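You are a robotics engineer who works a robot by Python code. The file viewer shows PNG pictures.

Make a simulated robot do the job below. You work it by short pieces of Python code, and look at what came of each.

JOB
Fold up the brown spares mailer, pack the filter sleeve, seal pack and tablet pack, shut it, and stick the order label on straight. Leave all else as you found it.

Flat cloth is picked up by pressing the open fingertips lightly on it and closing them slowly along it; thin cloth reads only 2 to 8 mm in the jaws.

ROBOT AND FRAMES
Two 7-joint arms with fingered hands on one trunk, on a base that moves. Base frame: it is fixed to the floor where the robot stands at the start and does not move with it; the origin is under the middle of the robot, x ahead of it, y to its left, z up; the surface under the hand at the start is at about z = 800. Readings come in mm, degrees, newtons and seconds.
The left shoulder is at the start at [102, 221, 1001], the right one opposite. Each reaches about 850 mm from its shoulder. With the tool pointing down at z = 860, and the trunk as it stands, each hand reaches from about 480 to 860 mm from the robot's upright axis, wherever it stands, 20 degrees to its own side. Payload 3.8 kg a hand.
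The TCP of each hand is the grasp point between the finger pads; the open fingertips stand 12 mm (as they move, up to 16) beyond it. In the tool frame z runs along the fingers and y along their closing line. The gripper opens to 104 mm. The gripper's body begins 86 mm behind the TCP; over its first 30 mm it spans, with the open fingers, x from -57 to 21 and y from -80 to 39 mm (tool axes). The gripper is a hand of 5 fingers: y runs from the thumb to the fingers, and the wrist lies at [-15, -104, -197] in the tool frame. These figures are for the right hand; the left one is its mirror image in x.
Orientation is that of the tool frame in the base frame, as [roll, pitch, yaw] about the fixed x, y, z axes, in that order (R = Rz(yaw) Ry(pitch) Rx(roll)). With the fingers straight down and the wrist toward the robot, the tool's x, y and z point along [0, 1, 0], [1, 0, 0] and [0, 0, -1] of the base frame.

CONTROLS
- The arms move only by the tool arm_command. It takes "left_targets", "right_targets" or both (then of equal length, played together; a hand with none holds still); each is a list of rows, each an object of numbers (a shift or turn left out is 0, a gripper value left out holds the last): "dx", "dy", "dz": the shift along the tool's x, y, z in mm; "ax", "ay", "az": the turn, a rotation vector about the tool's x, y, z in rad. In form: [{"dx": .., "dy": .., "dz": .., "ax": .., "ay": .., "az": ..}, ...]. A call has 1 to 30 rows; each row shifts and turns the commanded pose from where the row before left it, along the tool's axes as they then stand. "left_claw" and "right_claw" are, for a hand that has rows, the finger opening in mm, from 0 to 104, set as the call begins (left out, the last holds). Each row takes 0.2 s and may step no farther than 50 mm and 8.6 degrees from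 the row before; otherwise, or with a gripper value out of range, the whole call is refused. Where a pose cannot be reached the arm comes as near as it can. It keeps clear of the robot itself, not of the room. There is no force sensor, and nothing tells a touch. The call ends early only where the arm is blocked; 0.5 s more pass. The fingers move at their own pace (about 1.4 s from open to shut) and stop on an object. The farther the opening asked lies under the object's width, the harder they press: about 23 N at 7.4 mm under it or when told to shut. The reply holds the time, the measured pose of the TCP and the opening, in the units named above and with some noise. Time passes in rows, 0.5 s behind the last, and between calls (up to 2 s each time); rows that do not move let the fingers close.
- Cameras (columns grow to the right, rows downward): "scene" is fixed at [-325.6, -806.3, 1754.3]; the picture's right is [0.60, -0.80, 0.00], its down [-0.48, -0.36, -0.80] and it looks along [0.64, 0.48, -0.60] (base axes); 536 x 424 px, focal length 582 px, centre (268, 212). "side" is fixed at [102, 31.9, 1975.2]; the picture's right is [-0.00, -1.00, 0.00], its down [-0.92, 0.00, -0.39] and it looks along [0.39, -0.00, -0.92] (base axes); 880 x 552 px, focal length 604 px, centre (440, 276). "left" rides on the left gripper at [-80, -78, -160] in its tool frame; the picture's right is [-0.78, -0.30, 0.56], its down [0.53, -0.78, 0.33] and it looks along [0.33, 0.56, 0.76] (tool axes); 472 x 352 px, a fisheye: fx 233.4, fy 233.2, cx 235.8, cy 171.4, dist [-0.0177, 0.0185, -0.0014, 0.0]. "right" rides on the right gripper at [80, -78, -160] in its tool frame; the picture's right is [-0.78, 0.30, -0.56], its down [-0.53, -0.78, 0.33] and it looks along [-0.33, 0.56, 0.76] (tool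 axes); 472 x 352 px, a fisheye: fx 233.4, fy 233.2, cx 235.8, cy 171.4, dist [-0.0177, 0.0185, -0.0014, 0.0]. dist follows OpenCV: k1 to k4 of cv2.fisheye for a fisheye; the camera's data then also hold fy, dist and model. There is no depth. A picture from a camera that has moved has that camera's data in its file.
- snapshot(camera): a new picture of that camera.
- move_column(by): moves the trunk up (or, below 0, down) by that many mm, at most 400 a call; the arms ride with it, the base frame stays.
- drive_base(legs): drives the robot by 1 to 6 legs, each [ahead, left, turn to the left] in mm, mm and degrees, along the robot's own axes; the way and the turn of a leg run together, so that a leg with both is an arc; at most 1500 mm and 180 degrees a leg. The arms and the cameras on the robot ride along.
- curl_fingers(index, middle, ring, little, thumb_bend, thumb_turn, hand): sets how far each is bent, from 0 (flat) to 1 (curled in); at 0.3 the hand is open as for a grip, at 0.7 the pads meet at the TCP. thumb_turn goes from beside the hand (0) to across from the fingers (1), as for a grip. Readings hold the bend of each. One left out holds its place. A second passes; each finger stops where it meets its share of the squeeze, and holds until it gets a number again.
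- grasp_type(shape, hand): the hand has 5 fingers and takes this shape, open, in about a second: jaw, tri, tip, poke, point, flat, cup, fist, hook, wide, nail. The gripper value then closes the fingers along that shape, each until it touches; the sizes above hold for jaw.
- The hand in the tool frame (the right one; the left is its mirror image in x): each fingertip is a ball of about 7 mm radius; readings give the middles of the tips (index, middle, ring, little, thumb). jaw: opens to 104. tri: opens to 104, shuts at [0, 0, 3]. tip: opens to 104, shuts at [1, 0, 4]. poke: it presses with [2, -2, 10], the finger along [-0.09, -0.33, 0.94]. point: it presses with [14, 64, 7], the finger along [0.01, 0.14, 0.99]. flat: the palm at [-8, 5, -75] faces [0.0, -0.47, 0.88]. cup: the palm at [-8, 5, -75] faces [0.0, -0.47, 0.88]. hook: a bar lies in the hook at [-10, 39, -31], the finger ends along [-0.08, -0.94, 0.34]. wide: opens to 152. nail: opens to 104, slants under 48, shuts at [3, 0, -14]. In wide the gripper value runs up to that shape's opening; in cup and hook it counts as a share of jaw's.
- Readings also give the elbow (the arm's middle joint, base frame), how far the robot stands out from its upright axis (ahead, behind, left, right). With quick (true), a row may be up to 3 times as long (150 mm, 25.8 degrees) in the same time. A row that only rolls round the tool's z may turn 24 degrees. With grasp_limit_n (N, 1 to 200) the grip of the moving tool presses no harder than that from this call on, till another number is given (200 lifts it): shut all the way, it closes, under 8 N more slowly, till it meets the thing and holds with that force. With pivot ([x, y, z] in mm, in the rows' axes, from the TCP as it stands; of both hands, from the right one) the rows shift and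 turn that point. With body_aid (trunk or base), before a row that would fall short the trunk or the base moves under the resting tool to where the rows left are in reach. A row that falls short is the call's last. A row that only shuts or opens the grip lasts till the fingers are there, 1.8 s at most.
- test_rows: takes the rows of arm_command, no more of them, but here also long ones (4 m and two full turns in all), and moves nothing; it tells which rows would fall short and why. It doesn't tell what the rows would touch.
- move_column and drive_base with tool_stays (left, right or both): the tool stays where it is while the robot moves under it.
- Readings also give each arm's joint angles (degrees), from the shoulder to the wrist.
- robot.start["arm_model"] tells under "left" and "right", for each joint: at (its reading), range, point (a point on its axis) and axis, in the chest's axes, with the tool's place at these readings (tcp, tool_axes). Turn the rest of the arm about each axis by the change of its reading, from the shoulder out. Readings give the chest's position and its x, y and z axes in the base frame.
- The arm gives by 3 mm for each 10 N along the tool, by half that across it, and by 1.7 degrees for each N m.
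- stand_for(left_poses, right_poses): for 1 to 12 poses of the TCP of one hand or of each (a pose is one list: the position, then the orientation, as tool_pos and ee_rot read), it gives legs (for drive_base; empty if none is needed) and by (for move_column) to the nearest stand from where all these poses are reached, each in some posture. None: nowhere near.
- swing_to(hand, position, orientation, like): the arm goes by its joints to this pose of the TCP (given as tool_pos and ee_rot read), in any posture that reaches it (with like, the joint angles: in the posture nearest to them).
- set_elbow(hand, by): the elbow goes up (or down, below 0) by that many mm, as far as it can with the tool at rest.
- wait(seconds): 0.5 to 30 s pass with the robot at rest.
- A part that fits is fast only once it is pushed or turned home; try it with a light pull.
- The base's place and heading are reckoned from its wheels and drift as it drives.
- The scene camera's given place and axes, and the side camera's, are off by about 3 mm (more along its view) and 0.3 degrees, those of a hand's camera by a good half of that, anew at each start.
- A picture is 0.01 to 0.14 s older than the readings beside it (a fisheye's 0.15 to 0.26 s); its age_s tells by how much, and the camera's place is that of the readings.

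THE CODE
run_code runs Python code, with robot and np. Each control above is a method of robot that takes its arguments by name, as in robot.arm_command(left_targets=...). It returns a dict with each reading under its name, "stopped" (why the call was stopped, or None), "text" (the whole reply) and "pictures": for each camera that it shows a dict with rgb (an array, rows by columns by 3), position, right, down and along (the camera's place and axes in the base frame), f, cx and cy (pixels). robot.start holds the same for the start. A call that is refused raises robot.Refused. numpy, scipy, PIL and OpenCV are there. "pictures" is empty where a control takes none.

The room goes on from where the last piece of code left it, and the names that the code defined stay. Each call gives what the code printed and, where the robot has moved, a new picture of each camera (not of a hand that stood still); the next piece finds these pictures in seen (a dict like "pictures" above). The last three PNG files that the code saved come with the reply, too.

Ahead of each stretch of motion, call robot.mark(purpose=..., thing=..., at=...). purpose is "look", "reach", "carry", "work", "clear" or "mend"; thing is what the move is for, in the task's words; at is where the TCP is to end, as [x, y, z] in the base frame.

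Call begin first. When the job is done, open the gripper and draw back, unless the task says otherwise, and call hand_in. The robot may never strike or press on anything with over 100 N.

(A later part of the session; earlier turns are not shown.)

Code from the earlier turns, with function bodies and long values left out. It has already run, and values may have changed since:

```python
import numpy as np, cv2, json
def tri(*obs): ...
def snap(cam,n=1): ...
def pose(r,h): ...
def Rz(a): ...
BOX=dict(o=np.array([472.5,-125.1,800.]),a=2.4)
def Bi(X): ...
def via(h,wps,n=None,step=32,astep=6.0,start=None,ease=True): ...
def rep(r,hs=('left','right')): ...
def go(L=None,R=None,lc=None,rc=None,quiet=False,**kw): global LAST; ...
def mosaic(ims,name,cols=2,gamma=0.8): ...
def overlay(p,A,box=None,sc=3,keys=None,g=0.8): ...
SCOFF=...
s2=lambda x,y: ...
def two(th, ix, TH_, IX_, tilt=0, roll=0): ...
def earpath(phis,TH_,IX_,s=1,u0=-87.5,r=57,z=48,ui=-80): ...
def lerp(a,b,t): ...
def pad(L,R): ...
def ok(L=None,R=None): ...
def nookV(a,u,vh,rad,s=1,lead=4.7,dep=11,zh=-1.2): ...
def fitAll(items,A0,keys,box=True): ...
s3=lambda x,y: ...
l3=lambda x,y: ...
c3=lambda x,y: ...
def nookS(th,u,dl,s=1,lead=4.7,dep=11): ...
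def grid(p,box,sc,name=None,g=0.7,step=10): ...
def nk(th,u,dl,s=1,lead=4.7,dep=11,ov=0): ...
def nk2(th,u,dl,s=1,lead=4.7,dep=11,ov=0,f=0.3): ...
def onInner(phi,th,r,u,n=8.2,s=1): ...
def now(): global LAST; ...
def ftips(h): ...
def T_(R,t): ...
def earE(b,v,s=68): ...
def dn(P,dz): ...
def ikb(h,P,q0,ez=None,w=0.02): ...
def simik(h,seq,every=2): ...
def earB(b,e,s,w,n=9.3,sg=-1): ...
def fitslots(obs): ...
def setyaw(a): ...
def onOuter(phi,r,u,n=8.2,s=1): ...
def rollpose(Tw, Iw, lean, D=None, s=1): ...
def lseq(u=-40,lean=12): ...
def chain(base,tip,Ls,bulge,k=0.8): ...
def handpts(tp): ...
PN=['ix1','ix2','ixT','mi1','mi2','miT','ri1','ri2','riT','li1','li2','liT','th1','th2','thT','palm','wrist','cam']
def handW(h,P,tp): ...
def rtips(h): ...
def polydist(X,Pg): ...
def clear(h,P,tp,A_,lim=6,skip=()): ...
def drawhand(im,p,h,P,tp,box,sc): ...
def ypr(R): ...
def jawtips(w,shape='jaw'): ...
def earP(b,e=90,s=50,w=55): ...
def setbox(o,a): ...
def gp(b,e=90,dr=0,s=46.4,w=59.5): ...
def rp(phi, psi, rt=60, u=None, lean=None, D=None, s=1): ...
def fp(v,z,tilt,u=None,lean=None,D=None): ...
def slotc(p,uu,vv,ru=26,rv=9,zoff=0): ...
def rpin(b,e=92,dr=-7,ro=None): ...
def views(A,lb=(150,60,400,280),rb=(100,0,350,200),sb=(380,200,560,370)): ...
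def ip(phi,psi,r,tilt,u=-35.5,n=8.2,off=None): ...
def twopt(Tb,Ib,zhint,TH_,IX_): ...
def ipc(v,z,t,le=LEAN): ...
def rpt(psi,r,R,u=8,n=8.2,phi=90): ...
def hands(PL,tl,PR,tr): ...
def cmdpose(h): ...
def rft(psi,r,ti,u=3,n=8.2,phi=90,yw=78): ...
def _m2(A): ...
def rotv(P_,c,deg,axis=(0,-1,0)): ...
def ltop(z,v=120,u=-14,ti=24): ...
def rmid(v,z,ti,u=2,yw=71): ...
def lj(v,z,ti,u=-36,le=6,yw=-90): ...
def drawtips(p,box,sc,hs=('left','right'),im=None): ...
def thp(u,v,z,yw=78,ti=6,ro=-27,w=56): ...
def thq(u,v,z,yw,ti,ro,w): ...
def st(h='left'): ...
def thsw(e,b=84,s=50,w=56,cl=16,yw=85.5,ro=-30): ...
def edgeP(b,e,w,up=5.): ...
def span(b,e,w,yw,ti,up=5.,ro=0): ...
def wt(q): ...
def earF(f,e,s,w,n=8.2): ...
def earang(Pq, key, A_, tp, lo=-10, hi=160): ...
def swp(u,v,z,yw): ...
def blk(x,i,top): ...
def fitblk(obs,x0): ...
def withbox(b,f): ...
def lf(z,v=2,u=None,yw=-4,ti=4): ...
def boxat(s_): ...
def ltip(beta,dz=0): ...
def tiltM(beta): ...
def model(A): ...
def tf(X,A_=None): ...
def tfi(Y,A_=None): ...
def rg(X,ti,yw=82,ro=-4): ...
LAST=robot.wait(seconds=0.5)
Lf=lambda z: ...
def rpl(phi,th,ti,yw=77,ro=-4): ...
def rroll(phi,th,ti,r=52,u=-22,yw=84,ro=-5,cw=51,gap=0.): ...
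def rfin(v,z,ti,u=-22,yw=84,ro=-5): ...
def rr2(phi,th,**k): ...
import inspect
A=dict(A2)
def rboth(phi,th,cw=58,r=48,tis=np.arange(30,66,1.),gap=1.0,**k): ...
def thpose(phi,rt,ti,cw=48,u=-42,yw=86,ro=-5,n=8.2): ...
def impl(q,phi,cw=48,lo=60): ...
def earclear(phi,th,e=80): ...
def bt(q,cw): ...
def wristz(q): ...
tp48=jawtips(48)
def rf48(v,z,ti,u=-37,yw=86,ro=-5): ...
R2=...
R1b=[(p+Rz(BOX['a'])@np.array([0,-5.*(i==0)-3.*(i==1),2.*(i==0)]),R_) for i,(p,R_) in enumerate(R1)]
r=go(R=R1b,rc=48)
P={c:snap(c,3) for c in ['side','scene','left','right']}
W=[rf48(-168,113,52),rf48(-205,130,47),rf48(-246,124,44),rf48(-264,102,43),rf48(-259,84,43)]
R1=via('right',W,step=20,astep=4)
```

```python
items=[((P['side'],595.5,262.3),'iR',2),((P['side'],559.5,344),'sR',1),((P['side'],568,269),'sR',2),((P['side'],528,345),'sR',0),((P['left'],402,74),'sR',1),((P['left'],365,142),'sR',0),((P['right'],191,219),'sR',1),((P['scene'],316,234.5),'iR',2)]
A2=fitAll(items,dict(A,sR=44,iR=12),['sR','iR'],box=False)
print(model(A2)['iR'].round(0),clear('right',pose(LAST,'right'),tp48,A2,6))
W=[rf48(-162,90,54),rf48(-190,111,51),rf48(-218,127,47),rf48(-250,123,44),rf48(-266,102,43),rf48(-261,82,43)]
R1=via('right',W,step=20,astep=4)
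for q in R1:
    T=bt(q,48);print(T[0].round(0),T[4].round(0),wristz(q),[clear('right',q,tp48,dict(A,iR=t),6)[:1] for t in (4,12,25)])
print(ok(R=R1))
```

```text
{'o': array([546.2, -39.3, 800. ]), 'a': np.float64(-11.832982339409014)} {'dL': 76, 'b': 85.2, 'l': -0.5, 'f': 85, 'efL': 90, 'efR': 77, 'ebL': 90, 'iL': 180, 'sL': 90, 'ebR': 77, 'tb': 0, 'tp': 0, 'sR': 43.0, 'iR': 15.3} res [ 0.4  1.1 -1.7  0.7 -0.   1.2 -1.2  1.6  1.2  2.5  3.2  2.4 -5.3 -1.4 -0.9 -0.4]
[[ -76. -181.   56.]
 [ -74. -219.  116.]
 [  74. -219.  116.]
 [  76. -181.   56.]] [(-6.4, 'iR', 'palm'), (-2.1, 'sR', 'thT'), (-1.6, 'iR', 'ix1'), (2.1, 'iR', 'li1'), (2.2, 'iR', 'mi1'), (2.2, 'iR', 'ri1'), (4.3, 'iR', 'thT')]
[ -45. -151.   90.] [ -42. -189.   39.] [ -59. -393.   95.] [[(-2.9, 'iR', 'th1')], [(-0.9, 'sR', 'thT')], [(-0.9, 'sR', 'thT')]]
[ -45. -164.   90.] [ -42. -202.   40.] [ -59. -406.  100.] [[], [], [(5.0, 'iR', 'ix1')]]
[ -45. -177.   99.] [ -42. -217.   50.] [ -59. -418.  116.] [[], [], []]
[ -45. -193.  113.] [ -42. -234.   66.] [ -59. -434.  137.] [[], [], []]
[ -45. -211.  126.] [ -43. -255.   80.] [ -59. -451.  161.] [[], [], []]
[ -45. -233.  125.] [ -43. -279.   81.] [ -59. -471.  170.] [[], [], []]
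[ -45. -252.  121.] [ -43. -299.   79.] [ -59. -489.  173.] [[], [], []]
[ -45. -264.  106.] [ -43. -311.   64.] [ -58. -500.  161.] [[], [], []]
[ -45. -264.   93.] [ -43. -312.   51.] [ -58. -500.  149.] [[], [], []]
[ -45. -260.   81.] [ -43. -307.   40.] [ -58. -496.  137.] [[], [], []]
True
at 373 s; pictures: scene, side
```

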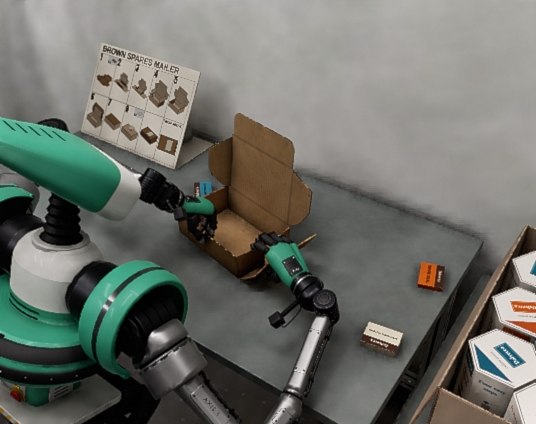

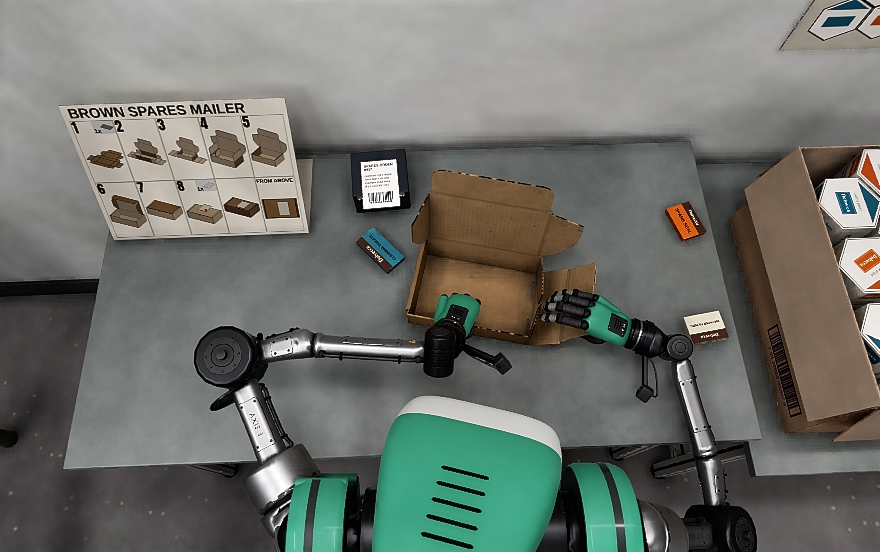

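```python
robot.mark(purpose='mend',thing='right side wall of the brown spares mailer',at=[float(x) for x in R1[-1][0]])
r=go(R=R1);st('right')
P={c:snap(c,3) for c in ['side','scene','left','right']}
mosaic([drawtips(P['side'],(510,250,650,370),6,hs=('right',)),overlay(P['right'],dict(A,sR=36.5,iR=15),(110,110,330,300),3.8,keys=['sR','iR'],g=0.6),overlay(P['left'],dict(A,sR=36.5,iR=15),(290,0,472,160),4.6,keys=['sR','iR']),grid(P['scene'],(225,200,345,310),6.6)],'a.png',gamma=1)
```

```text
t 375.6 stopped: None
  right box [ -39.3 -285.    64.6] err [2.3 0.2 1.4] rot err [-0.3 -0.2  0.2] w 47.8 q [ -3  58  34 107 138 -76 -75] elb [  72 -479  865]
right idx [ -42.8 -258.6   82.8] mid [ -26.6 -260.9   82.5] ring [ -11.  -265.4   87.5] th [ -40.2 -305.7   41.4] bend [0.52, 0.52, 0.52, 0.51, 0.52, 1.0]
at 376 s; pictures: scene, right, side, a.png
```

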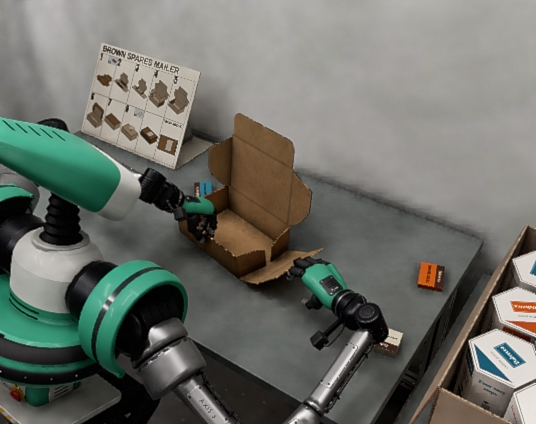

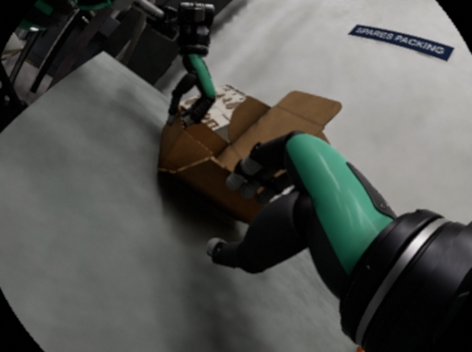

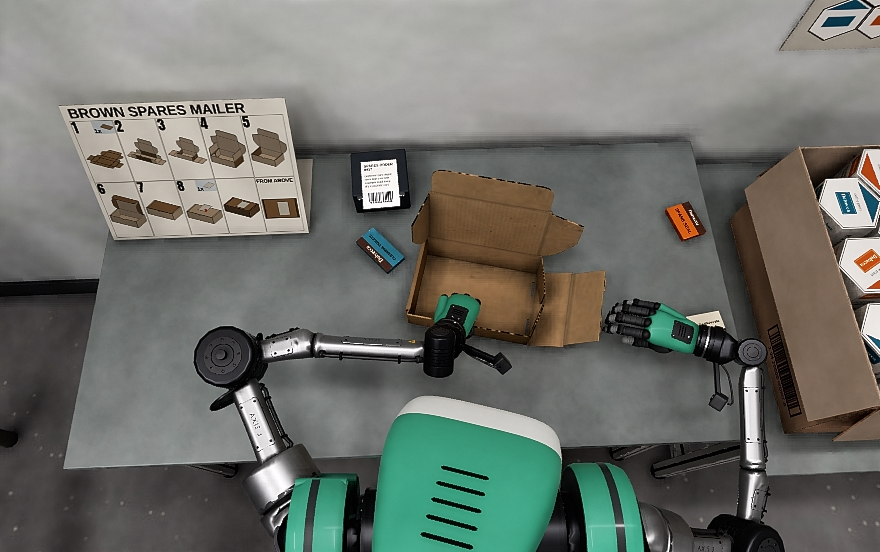

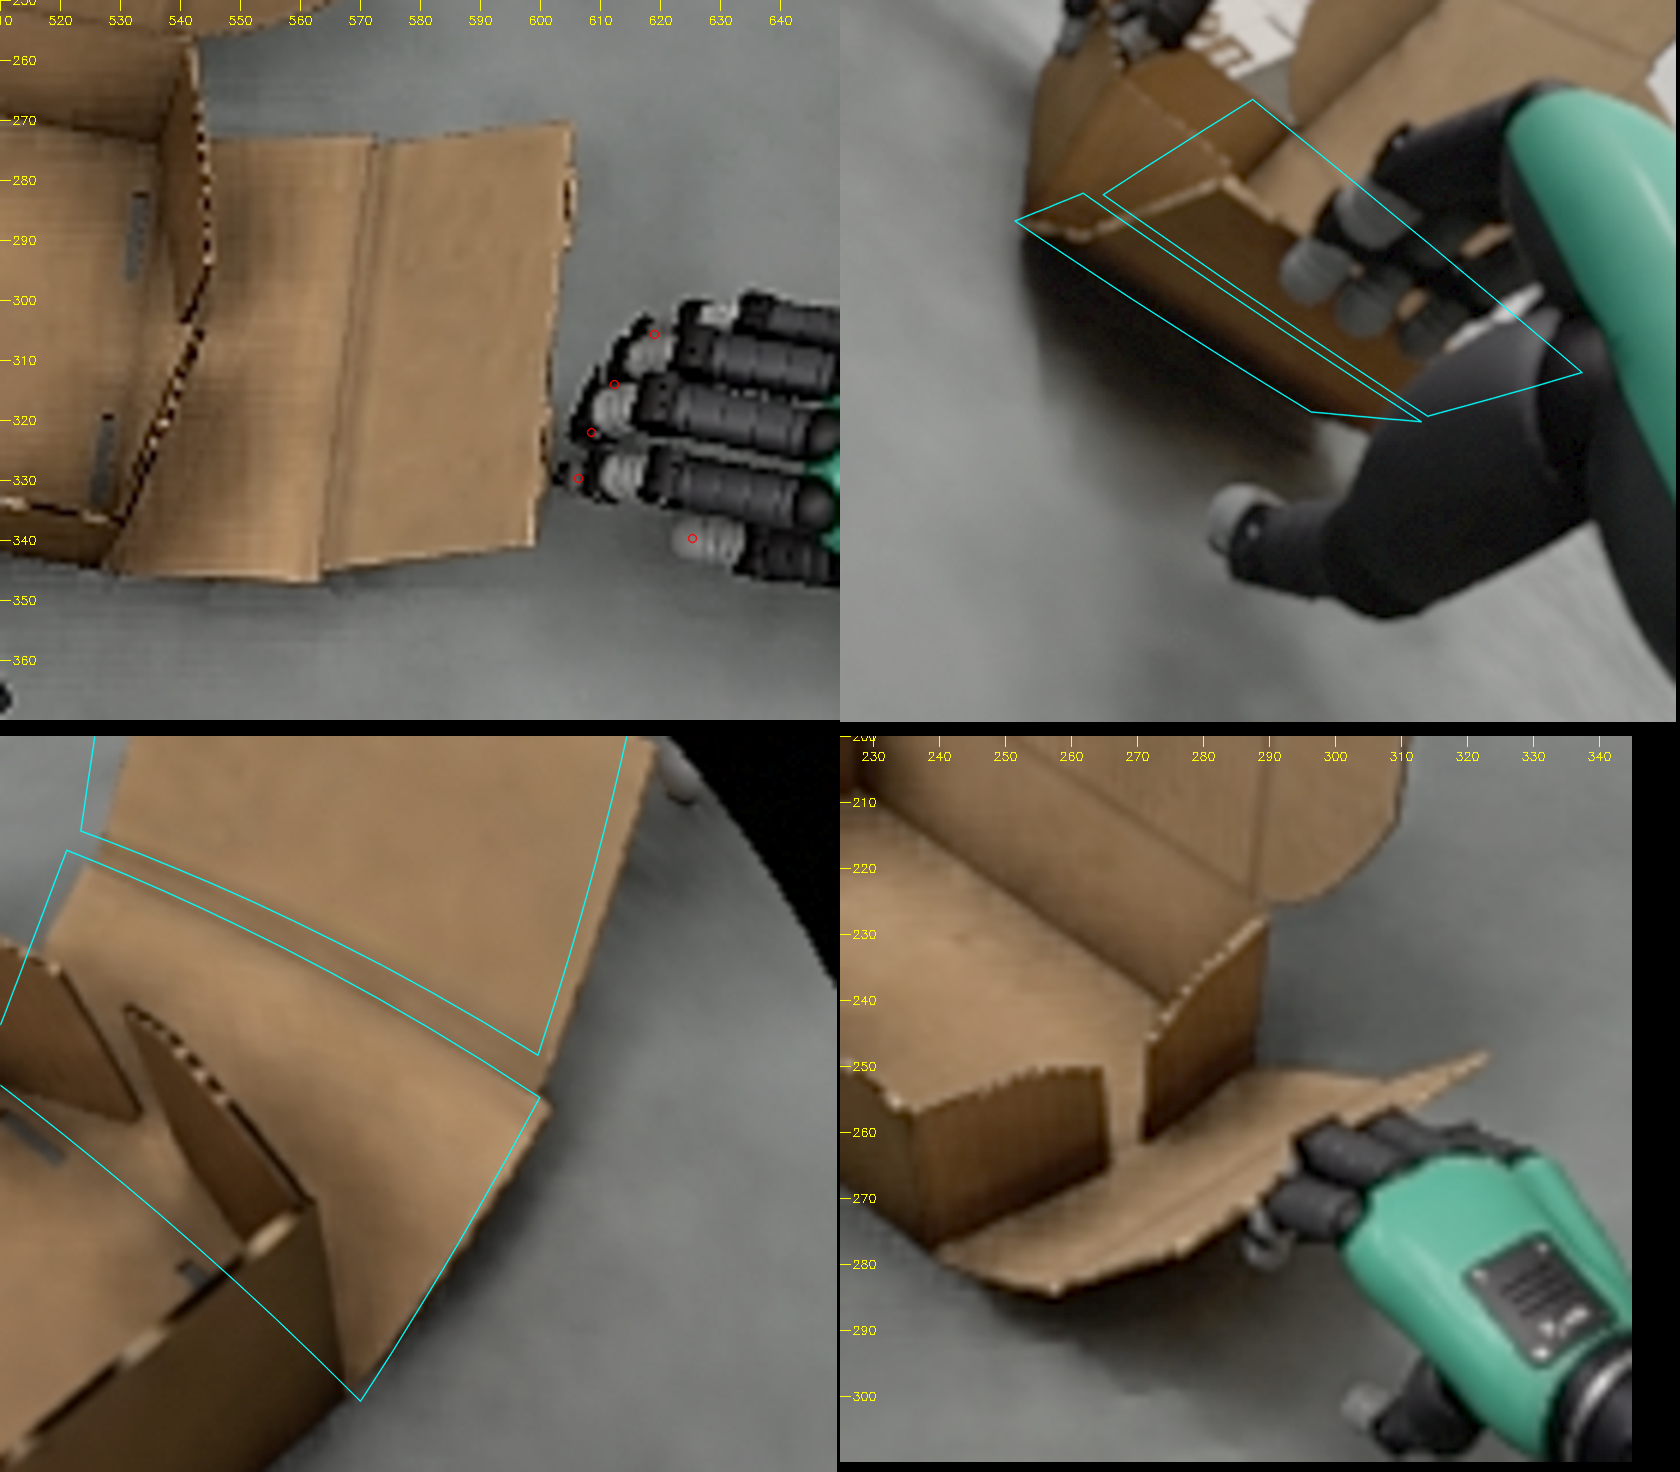

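```python
items=[((P['side'],605,270.6),'iR',2),((P['side'],598.7,340.8),'iR',1),((P['side'],563,346.5),'sR',1),((P['side'],572.3,272.6),'sR',2),((P['left'],409.6,81),'sR',1),((P['scene'],323,248.3),'iR',2),((P['scene'],257.5,284),'sR',1),((P['scene'],276.5,278),'iR',1),((P['right'],211,157.5),'iR',1)]
A2=fitAll(items,dict(A,sR=30,iR=12),['sR','iR'],box=False)
print(model(A2)['iR'].round(0))
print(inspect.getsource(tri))
print(Bi(tri([(P['side'],605,270.6),(P['scene'],323+SCOFF[0],248.3+SCOFF[1])])[0]) if True else '')
print(Bi(tri([(P['side'],598.7,340.8),(P['scene'],276.5+SCOFF[0],278+SCOFF[1]),(P['right'],211,157.5)])[0]))
```

```text
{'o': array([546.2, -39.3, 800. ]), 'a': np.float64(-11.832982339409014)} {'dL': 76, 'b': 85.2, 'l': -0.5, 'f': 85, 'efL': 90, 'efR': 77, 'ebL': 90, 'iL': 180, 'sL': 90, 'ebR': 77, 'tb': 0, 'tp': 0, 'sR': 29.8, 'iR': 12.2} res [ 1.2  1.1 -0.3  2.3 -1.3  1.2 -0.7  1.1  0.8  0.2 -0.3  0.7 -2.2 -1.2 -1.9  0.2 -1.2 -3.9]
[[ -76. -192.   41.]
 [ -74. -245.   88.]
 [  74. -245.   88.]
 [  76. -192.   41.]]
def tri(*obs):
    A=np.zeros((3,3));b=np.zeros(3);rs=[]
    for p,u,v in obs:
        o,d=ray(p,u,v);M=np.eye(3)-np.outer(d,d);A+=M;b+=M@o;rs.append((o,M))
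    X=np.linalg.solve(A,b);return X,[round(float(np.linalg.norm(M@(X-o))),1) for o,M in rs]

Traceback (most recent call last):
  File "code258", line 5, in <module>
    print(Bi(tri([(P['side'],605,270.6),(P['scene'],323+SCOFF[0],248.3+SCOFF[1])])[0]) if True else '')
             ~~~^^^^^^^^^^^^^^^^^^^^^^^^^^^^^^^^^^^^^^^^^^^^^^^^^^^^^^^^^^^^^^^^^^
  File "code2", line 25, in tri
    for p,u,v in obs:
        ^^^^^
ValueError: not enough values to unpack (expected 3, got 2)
at 376 s; pictures: none, as the robot has not moved
```

```python
A=dict(A2)
arc=[rroll(ph,th,ti,r=r_,u=-37,yw=86,cw=48)[0] for ph,th,ti,r_ in [(32,30,44,46),(34,48,48,46),(35,62,51,46)]]
W=[rf48(-263,66,41),rf48(-250,62,41),rf48(-232,68,42)]+arc
R1=via('right',W,step=12,astep=4)
for q in R1:
    T=bt(q,48);print(T[0].round(0),T[4].round(0),wristz(q),clear('right',q,tp48,A,5)[:2])
if ok(R=R1):
    robot.mark(purpose='work',thing='right side wall of the brown spares mailer',at=[float(x) for x in R1[-1][0]])
    r=go(R=R1);st('right')
    P={c:snap(c,2) for c in ['side','scene','left','right']}
    A_=dict(A,sR=35,iR=62)
    mosaic([overlay(P['side'],A_,(510,250,650,370),6,keys=['sR','iR']),overlay(P['right'],A_,(110,110,330,300),3.8,keys=['sR','iR'],g=0.6),overlay(P['left'],A_,(290,0,472,160),4.6,keys=['sR','iR']),grid(P['scene'],(225,200,345,310),6.6)],'a.png',gamma=1)
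```

```text
[ -45. -262.   73.] [ -43. -310.   32.] [ -58. -497.  132.] []
[ -45. -262.   66.] [ -43. -311.   25.] [ -58. -496.  129.] []
[ -45. -254.   62.] [ -43. -303.   22.] [ -58. -488.  126.] [(4.7, 'iR', 'mi2'), (4.7, 'iR', 'miT')]
[ -45. -241.   63.] [ -43. -290.   22.] [ -58. -476.  125.] [(-7.7, 'iR', 'mi2'), (-7.7, 'iR', 'miT')]
[ -45. -229.   69.] [ -43. -277.   27.] [ -58. -465.  127.] [(-8.5, 'iR', 'ixT'), (-8.3, 'iR', 'miT')]
[ -45. -220.   79.] [ -43. -267.   35.] [ -59. -458.  127.] [(1.5, 'iR', 'miT'), (2.1, 'iR', 'riT')]
[ -45. -210.   86.] [ -43. -255.   41.] [ -59. -449.  126.] []
[ -45. -202.   90.] [ -43. -245.   44.] [ -59. -441.  124.] []
[ -45. -194.   92.] [ -42. -237.   45.] [ -59. -435.  120.] []
[ -45. -188.   94.] [ -42. -229.   46.] [ -59. -429.  116.] []
t 378.1 stopped: None
  right box [ -40.4 -210.3   73. ] err [1.  0.7 0.9] rot err [-0.6 -0.2  0.5] w 47.7 q [  2  56  23 115 141 -64 -75] elb [  84 -467  847]
right idx [ -44.3 -186.5   94.6] mid [ -28.1 -188.7   94.1] ring [ -12.5 -193.7   98.6] th [ -41.  -227.6   47.3] bend [0.52, 0.52, 0.52, 0.51, 0.52, 1.0]
at 378 s; pictures: scene, right, side, a.png
```

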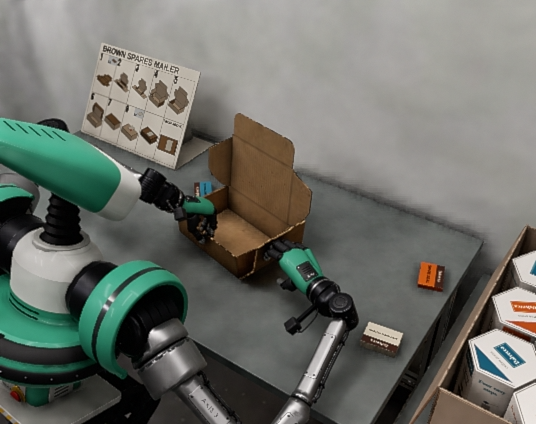

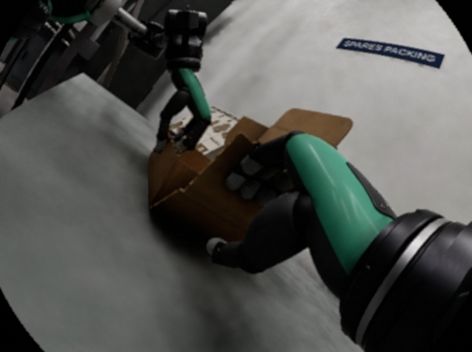

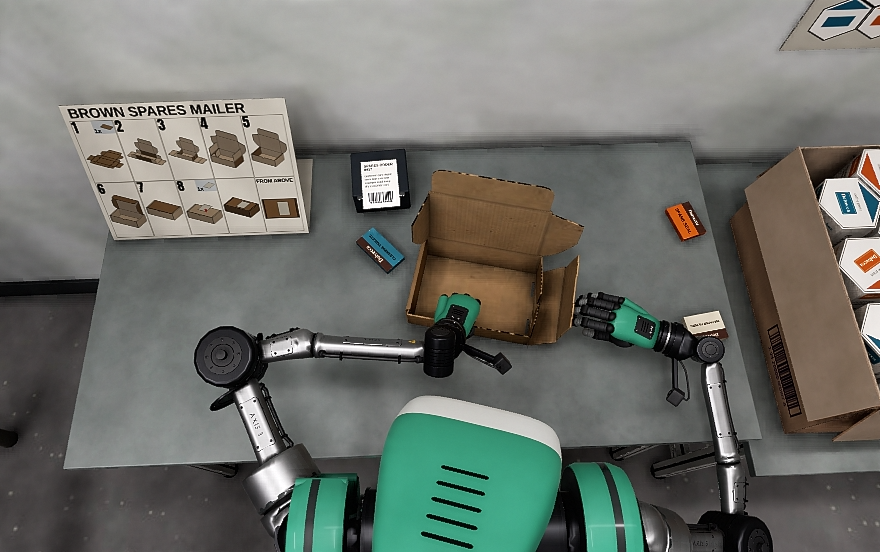

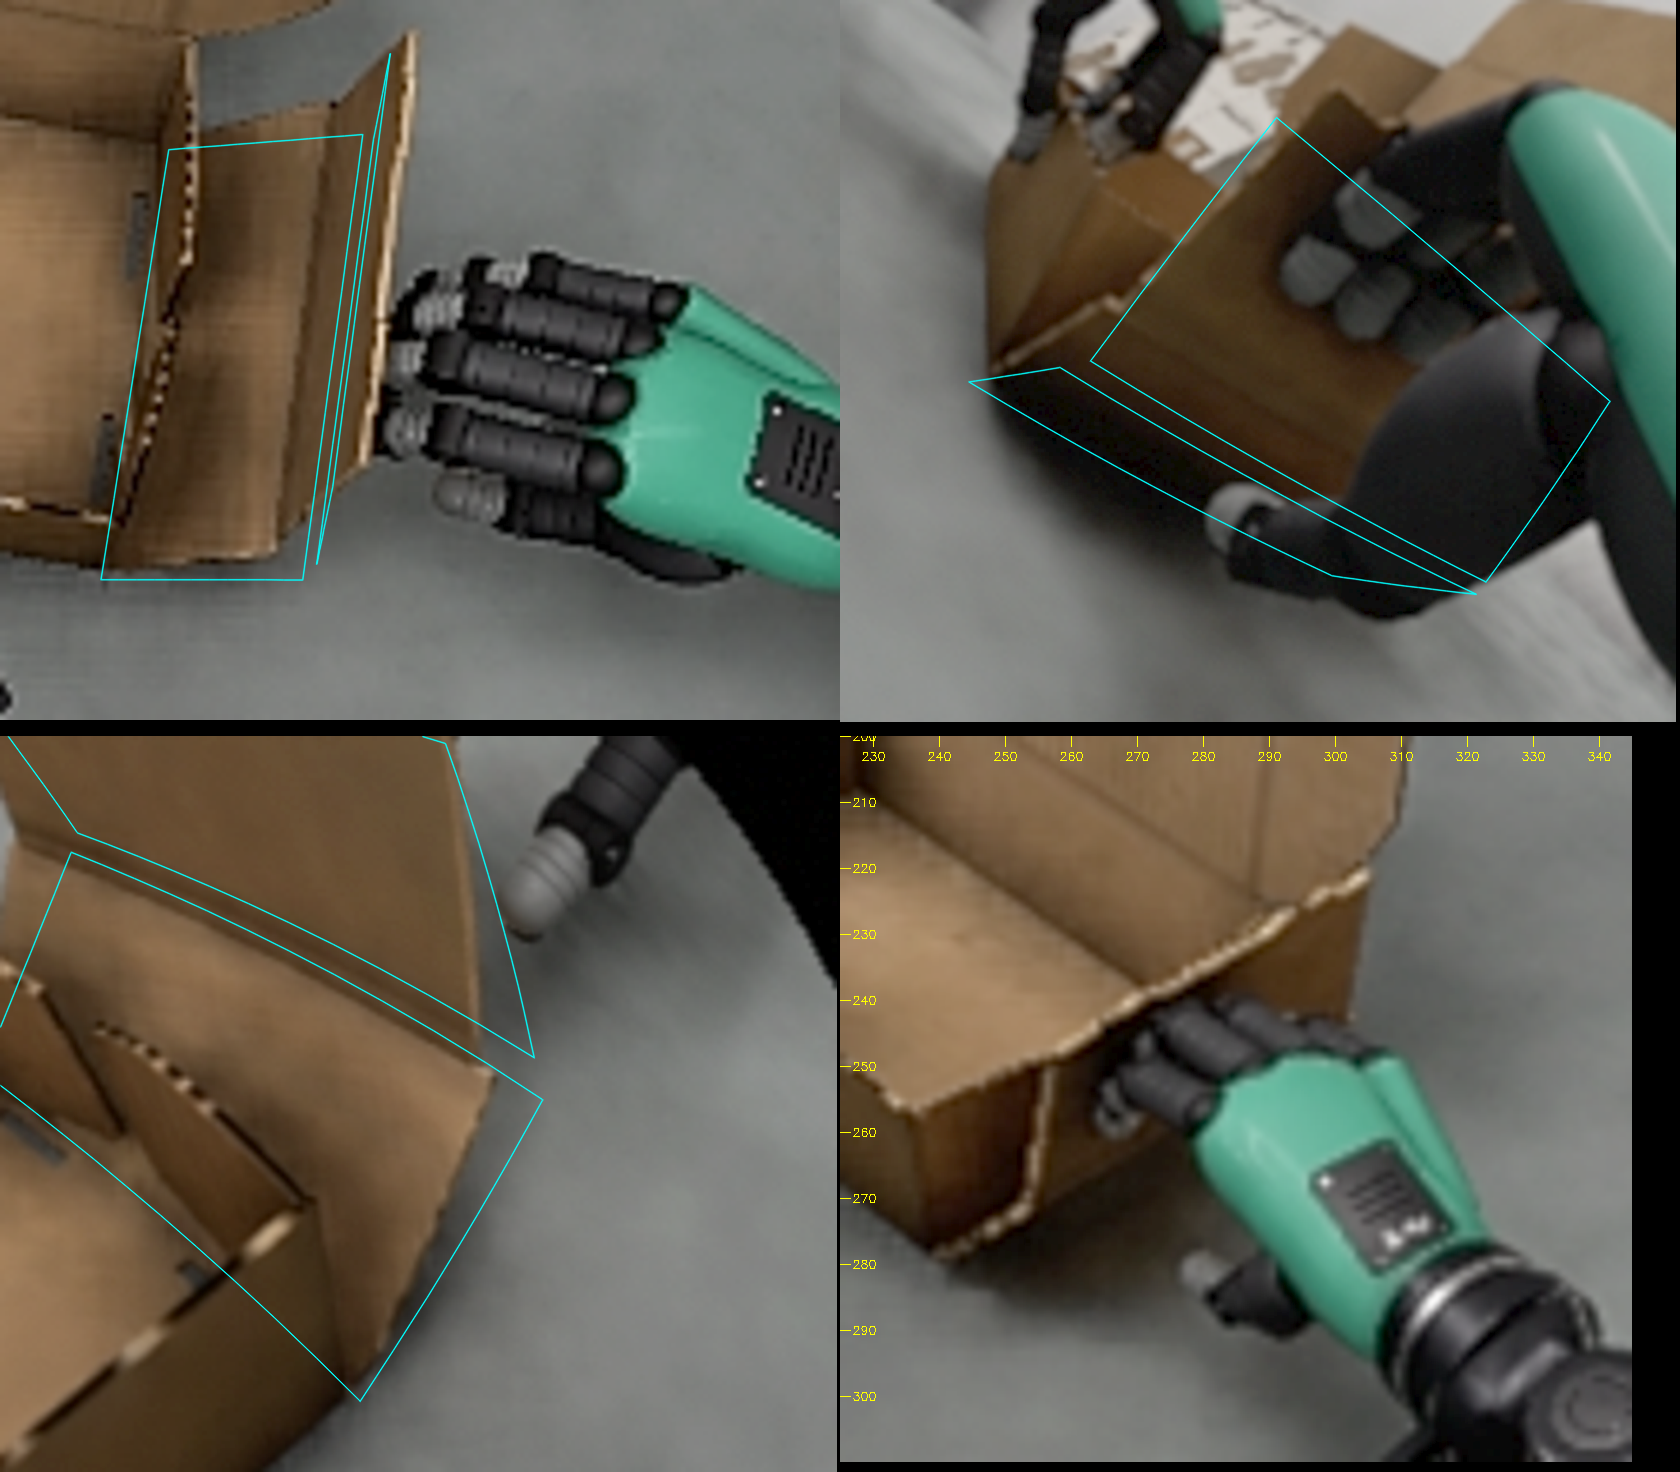

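```python
P={c:snap(c,4) for c in ['side','scene','left','right']}
mosaic([grid(P['side'],(395,235,600,360),4.6),grid(P['right'],(130,110,330,290),4.2,g=0.5),grid(P['left'],(200,0,440,260),3.2),grid(P['side'],(510,245,600,355),7.5)],'a.png',gamma=1)
M=model(A)
for k in ['sL','f','b','slotRc1','slotRc2','l']:
    if k in M: print(k,M[k].round(0).tolist())
print(list(M))
```

```text
sL [[-80.0, 123.0, 0.0], [-80.0, 123.0, 74.0], [80.0, 123.0, 74.0], [80.0, 123.0, 0.0]]
f [[-79.0, -120.0, 0.0], [-85.0, -120.0, 73.0], [-85.0, 120.0, 73.0], [-79.0, 120.0, 0.0]]
b [[79.0, -120.0, 0.0], [85.0, -120.0, 73.0], [85.0, 120.0, 73.0], [79.0, 120.0, 0.0]]
l [[85.0, -112.0, 73.0], [99.0, -112.0, 226.0], [99.0, 112.0, 226.0], [85.0, 112.0, 73.0]]
['base', 'f', 'b', 'l', 't', 'dL', 'efL', 'ebL', 'sL', 'iL', 'slotL0', 'slotL1', 'dR', 'efR', 'ebR', 'sR', 'iR', 'slotR0', 'slotR1', 'slotRc', 'slotLc']
at 378 s; pictures: a.png
```

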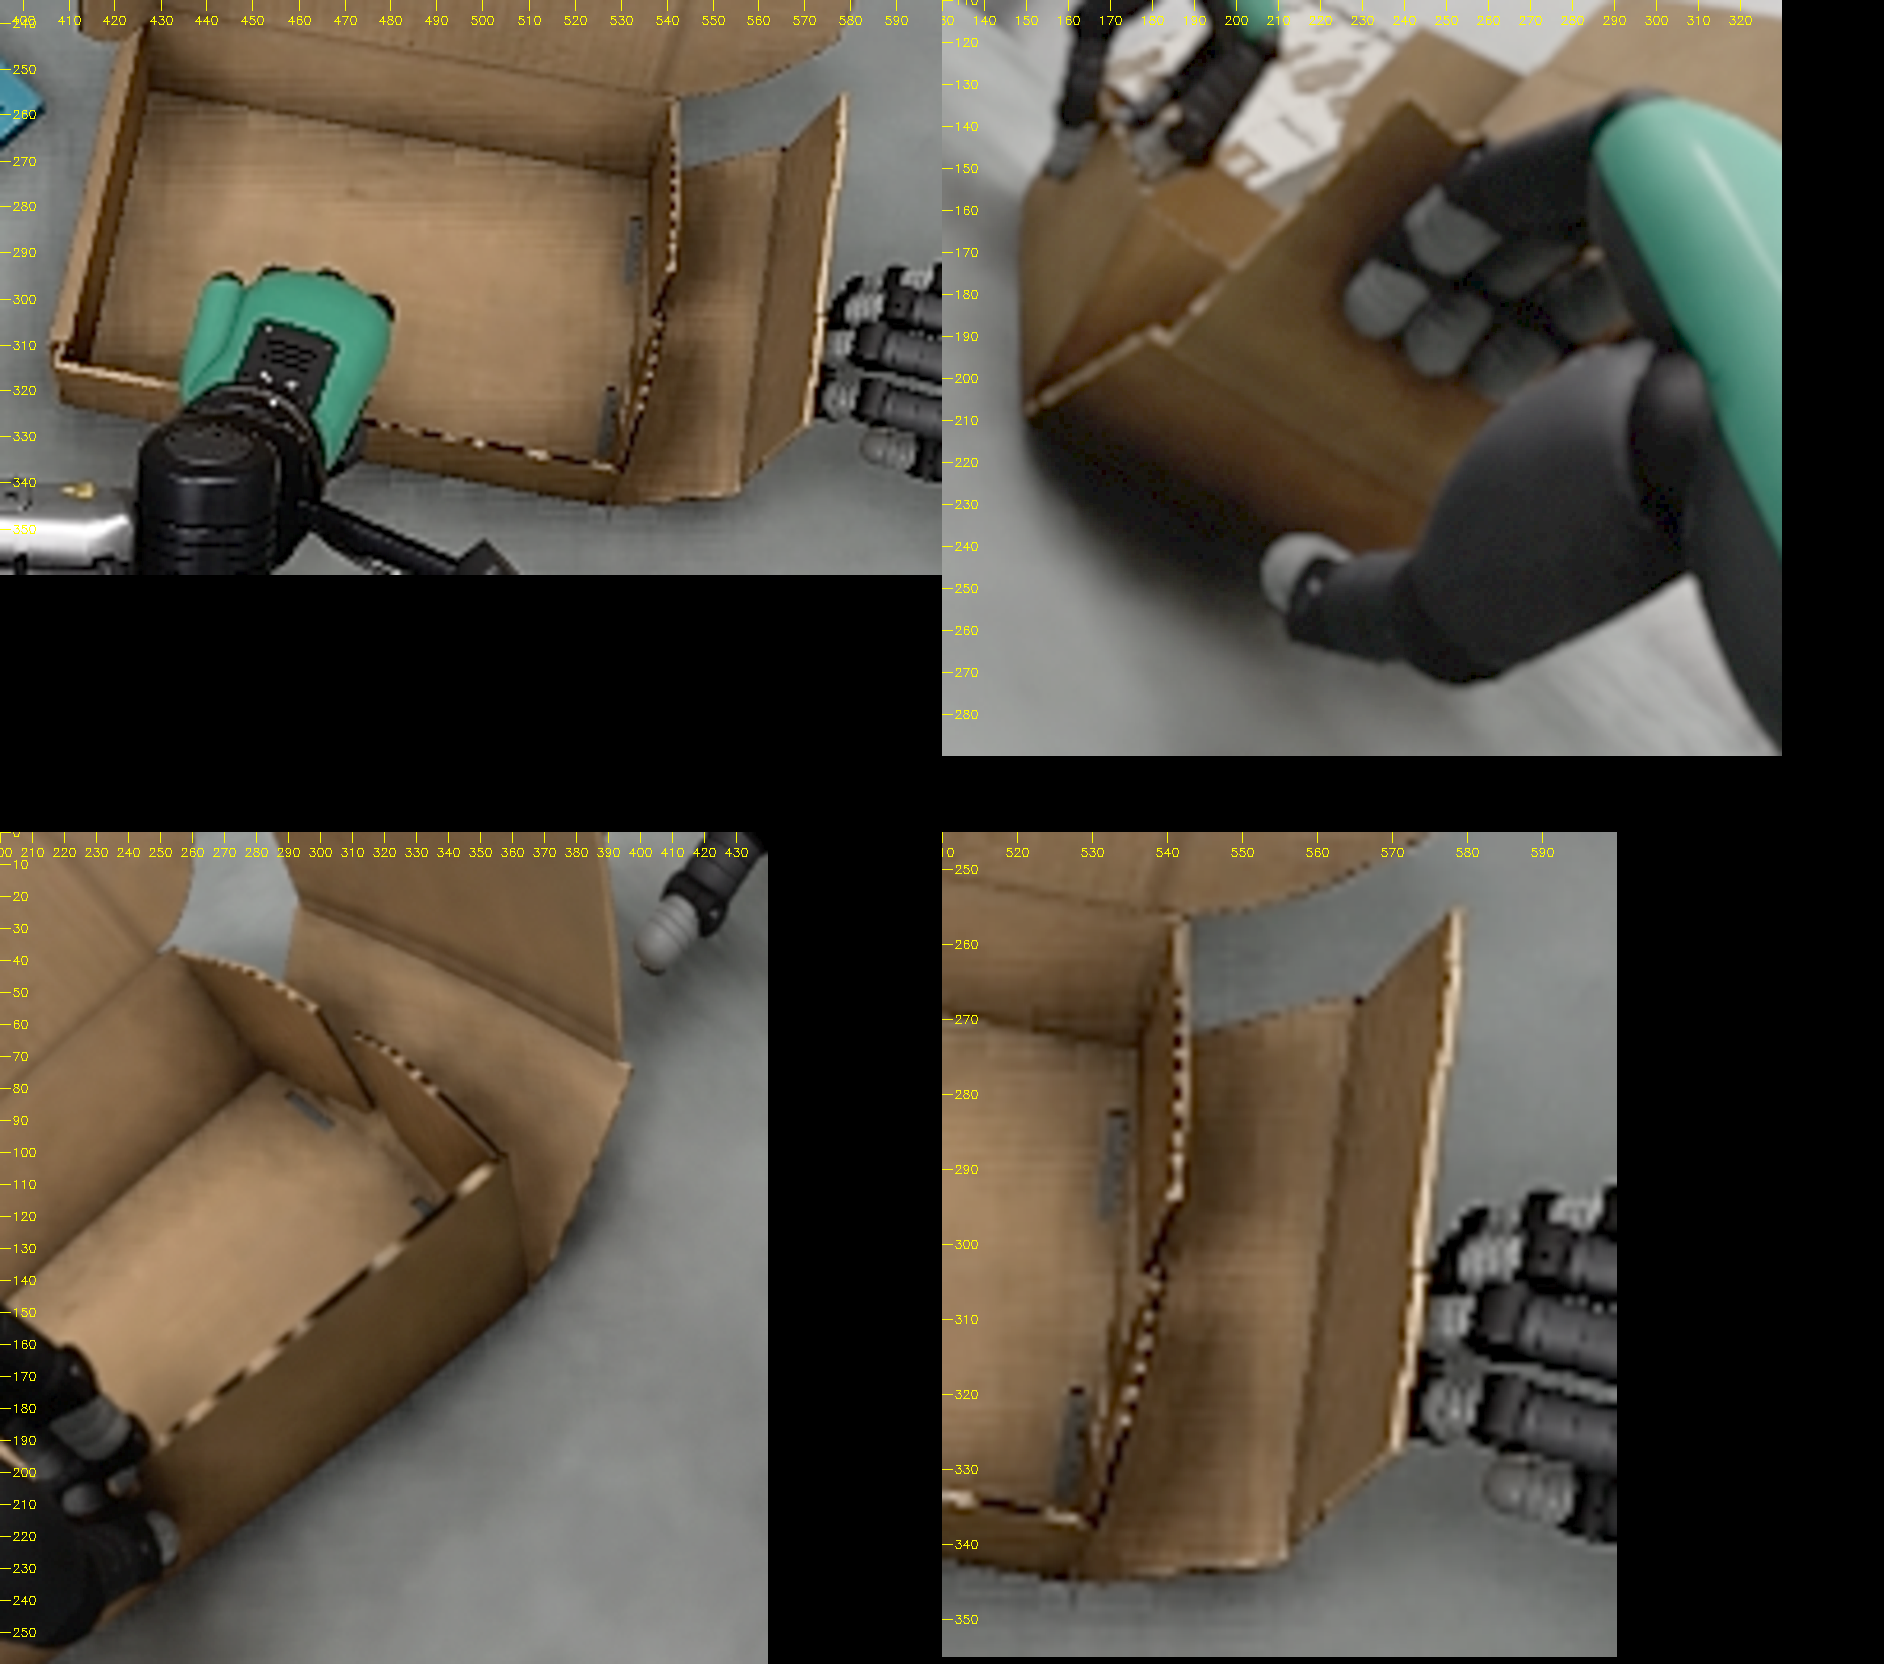

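```python
items=[((P['side'],578.5,255.5),'iR',2),((P['side'],570.5,327.5),'iR',1),((P['side'],556,342),'sR',1),((P['side'],564.5,267.5),'sR',2),((P['left'],397,73),'sR',1),((P['scene'],305,221.3),'iR',2),((P['scene'],256.5,247.5),'iR',1),((P['right'],241.5,134),'iR',1),((P['side'],533,289.5),'slotRc',1),((P['side'],427,255),'b',3),((P['side'],536,273.3),'b',0),((P['side'],407.5,323),'f',3),((P['side'],528,345),'sR',0)]
BOX0=dict(o=BOX['o'].copy(),a=BOX['a'])
A2=fitAll(items,dict(A,sR=48,iR=37),['sR','iR'],box=True)
print(model(A2)['iR'].round(0),clear('right',pose(LAST,'right'),tp48,A2,4))
st('left');st('right')
```

```text
{'o': array([547.1, -39.3, 800. ]), 'a': np.float64(-10.917365812203077)} {'dL': 76, 'b': 85.2, 'l': -0.5, 'f': 85, 'efL': 90, 'efR': 77, 'ebL': 90, 'iL': 180, 'sL': 90, 'ebR': 77, 'tb': 0, 'tp': 0, 'sR': 48.6, 'iR': 34.5} res [ 0.3 -0.9  0.1  0.1  0.4 -0.2  0.9 -0.5 -0.3 -0.1  0.3 -0.7  1.   0.7 -1.9 -0.7 -0.6 -0.1 -2.4 -0.7  0.2  0.4  1.9  0.2 -0.5  0.3]
[[ -76. -174.   62.]
 [ -74. -183.  132.]
 [  74. -183.  132.]
 [  76. -174.   62.]] [(-0.2, 'iR', 'ixT'), (1.8, 'iR', 'miT')]
left idx [-77.5  -1.7  47.7] mid [-76.5  14.2  47.2] ring [-77.7  31.7  52.4] th [-89.9   4.9  48.9] bend [0.71, 0.71, 0.72, 0.72, 0.69, 1.0]
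right idx [ -48.1 -186.    94.6] mid [ -32.  -188.5   94.1] ring [ -16.5 -193.7   98.6] th [ -45.5 -227.1   47.3] bend [0.52, 0.52, 0.52, 0.51, 0.52, 1.0]
at 378 s; pictures: none, as the robot has not moved
```

```python
A=dict(A2);print(PN)
W=[rf48(-165,101,50),rf48(-140,102,48)]+[thpose(*x) for x in [(62,64,46),(74,63,39),(84,62,32),(88,59,23)]]
R1=via('right',W,step=12,astep=4)
R2=via('right',[thpose(*x) for x in [(88,55,14),(88,47,6),(88,38,2)]],start=R1[-1],step=10,astep=4)
PL=pose(LAST,'left');tl=rtips('left')
for q in R1+R2:
    T=bt(q,48);print(T[0].round(0),T[4].round(0),hands(PL,tl,q,tp48),clear('right',q,tp48,dict(A,sR=88,iR=170),6,skip=('iR','sR','efR','ebR'))[:2])
print(len(R1),ok(R=R1+R2))
```

```text
['ix1', 'ix2', 'ixT', 'mi1', 'mi2', 'miT', 'ri1', 'ri2', 'riT', 'li1', 'li2', 'liT', 'th1', 'th2', 'thT', 'palm', 'wrist', 'cam']
[ -48. -181.   96.] [ -45. -223.   48.] 160.0 []
[ -46. -174.   98.] [ -44. -216.   51.] 153.0 []
[ -46. -166.  100.] [ -43. -208.   53.] 145.0 []
[ -45. -156.  101.] [ -42. -198.   54.] 135.0 []
[ -45. -144.  102.] [ -43. -187.   55.] 123.0 []
[ -45. -130.  100.] [ -42. -175.   55.] 109.0 []
[ -45. -117.   96.] [ -42. -162.   51.] 96.0 []
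[ -45. -105.   96.] [ -42. -153.   55.] 84.0 []
[-44. -95.  95.] [ -42. -146.   58.] 74.0 []
[-44. -86.  93.] [ -42. -140.   59.] 66.0 []
[-44. -81.  91.] [ -42. -137.   60.] 60.0 []
[-44. -78.  88.] [ -42. -135.   60.] 57.0 []
[-44. -76.  84.] [ -42. -133.   59.] 54.0 []
[-44. -74.  81.] [ -42. -133.   57.] 51.0 []
[-44. -74.  78.] [ -42. -133.   57.] 49.0 []
[-44. -73.  74.] [ -42. -133.   56.] 47.0 []
[-44. -71.  68.] [ -42. -133.   54.] 44.0 []
[-44. -70.  60.] [ -42. -133.   50.] 42.0 []
[-43. -70.  52.] [ -42. -133.   46.] 41.0 []
[-43. -69.  44.] [ -42. -133.   41.] 39.0 []
[-43. -69.  37.] [ -42. -133.   36.] 38.0 []
14 True
at 378 s; pictures: scene, side
```

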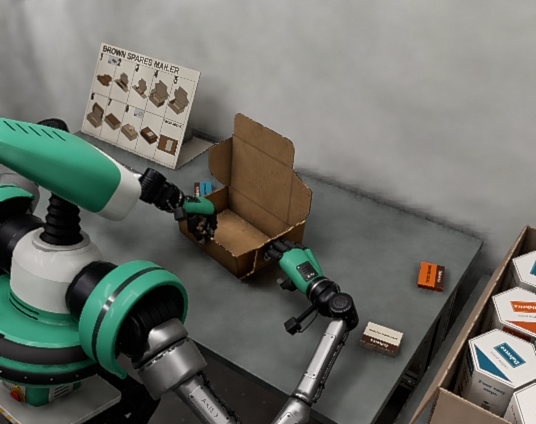

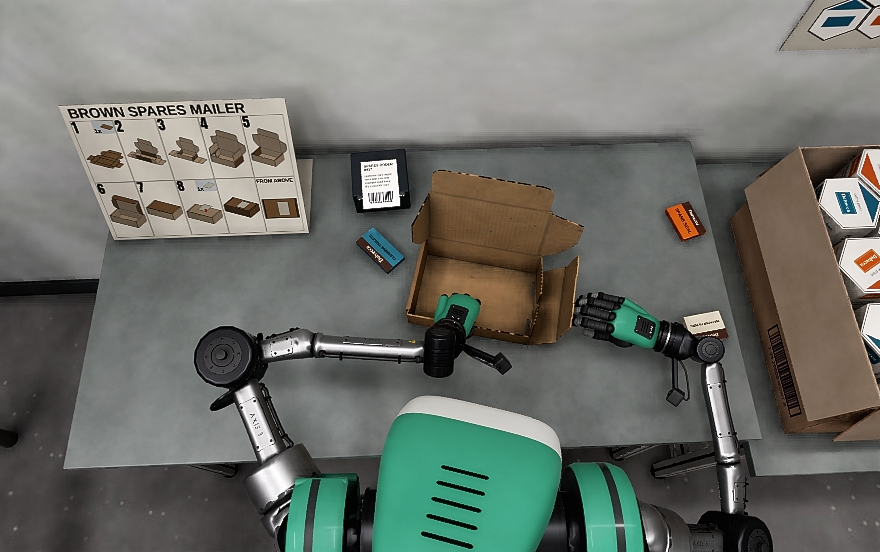

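```python
robot.mark(purpose='work',thing='right side wall of the brown spares mailer',at=[float(x) for x in R1[-1][0]])
r=go(R=R1);rep(r,['left']);st('right')
P={c:snap(c,3) for c in ['side','scene','left','right']}
A.update(sR=88,iR=96,efR=89,ebR=89)
views(A,sb=(400,210,600,370),lb=(180,0,430,230),rb=(90,90,340,300))
```

```text
t 381.3 stopped: None
  right box [ -40.4 -104.1   73.2] err [-0.1  0.8  0.9] rot err [-0.3 -0.1  0.6] w 48.4 q [ 52  69 -25 123 111 -55 -40] elb [ 189 -489  919]
t 381.3 stopped: None
  left box [-81.7   5.5  50.9] err [ 0.2 -0.6  6.4] rot err [0.1 0.8 0.5] w 0.1 q [117  34 -90 128  59 -80  79] elb [ 357  363 1040]
right idx [-43.8 -73.   81.4] mid [-27.3 -75.4  83.9] ring [-11.8 -77.8  87.3] th [ -41.3 -132.    58.2] bend [0.52, 0.52, 0.52, 0.51, 0.52, 1.0]
at 381 s; pictures: scene, right, side, a.png
```

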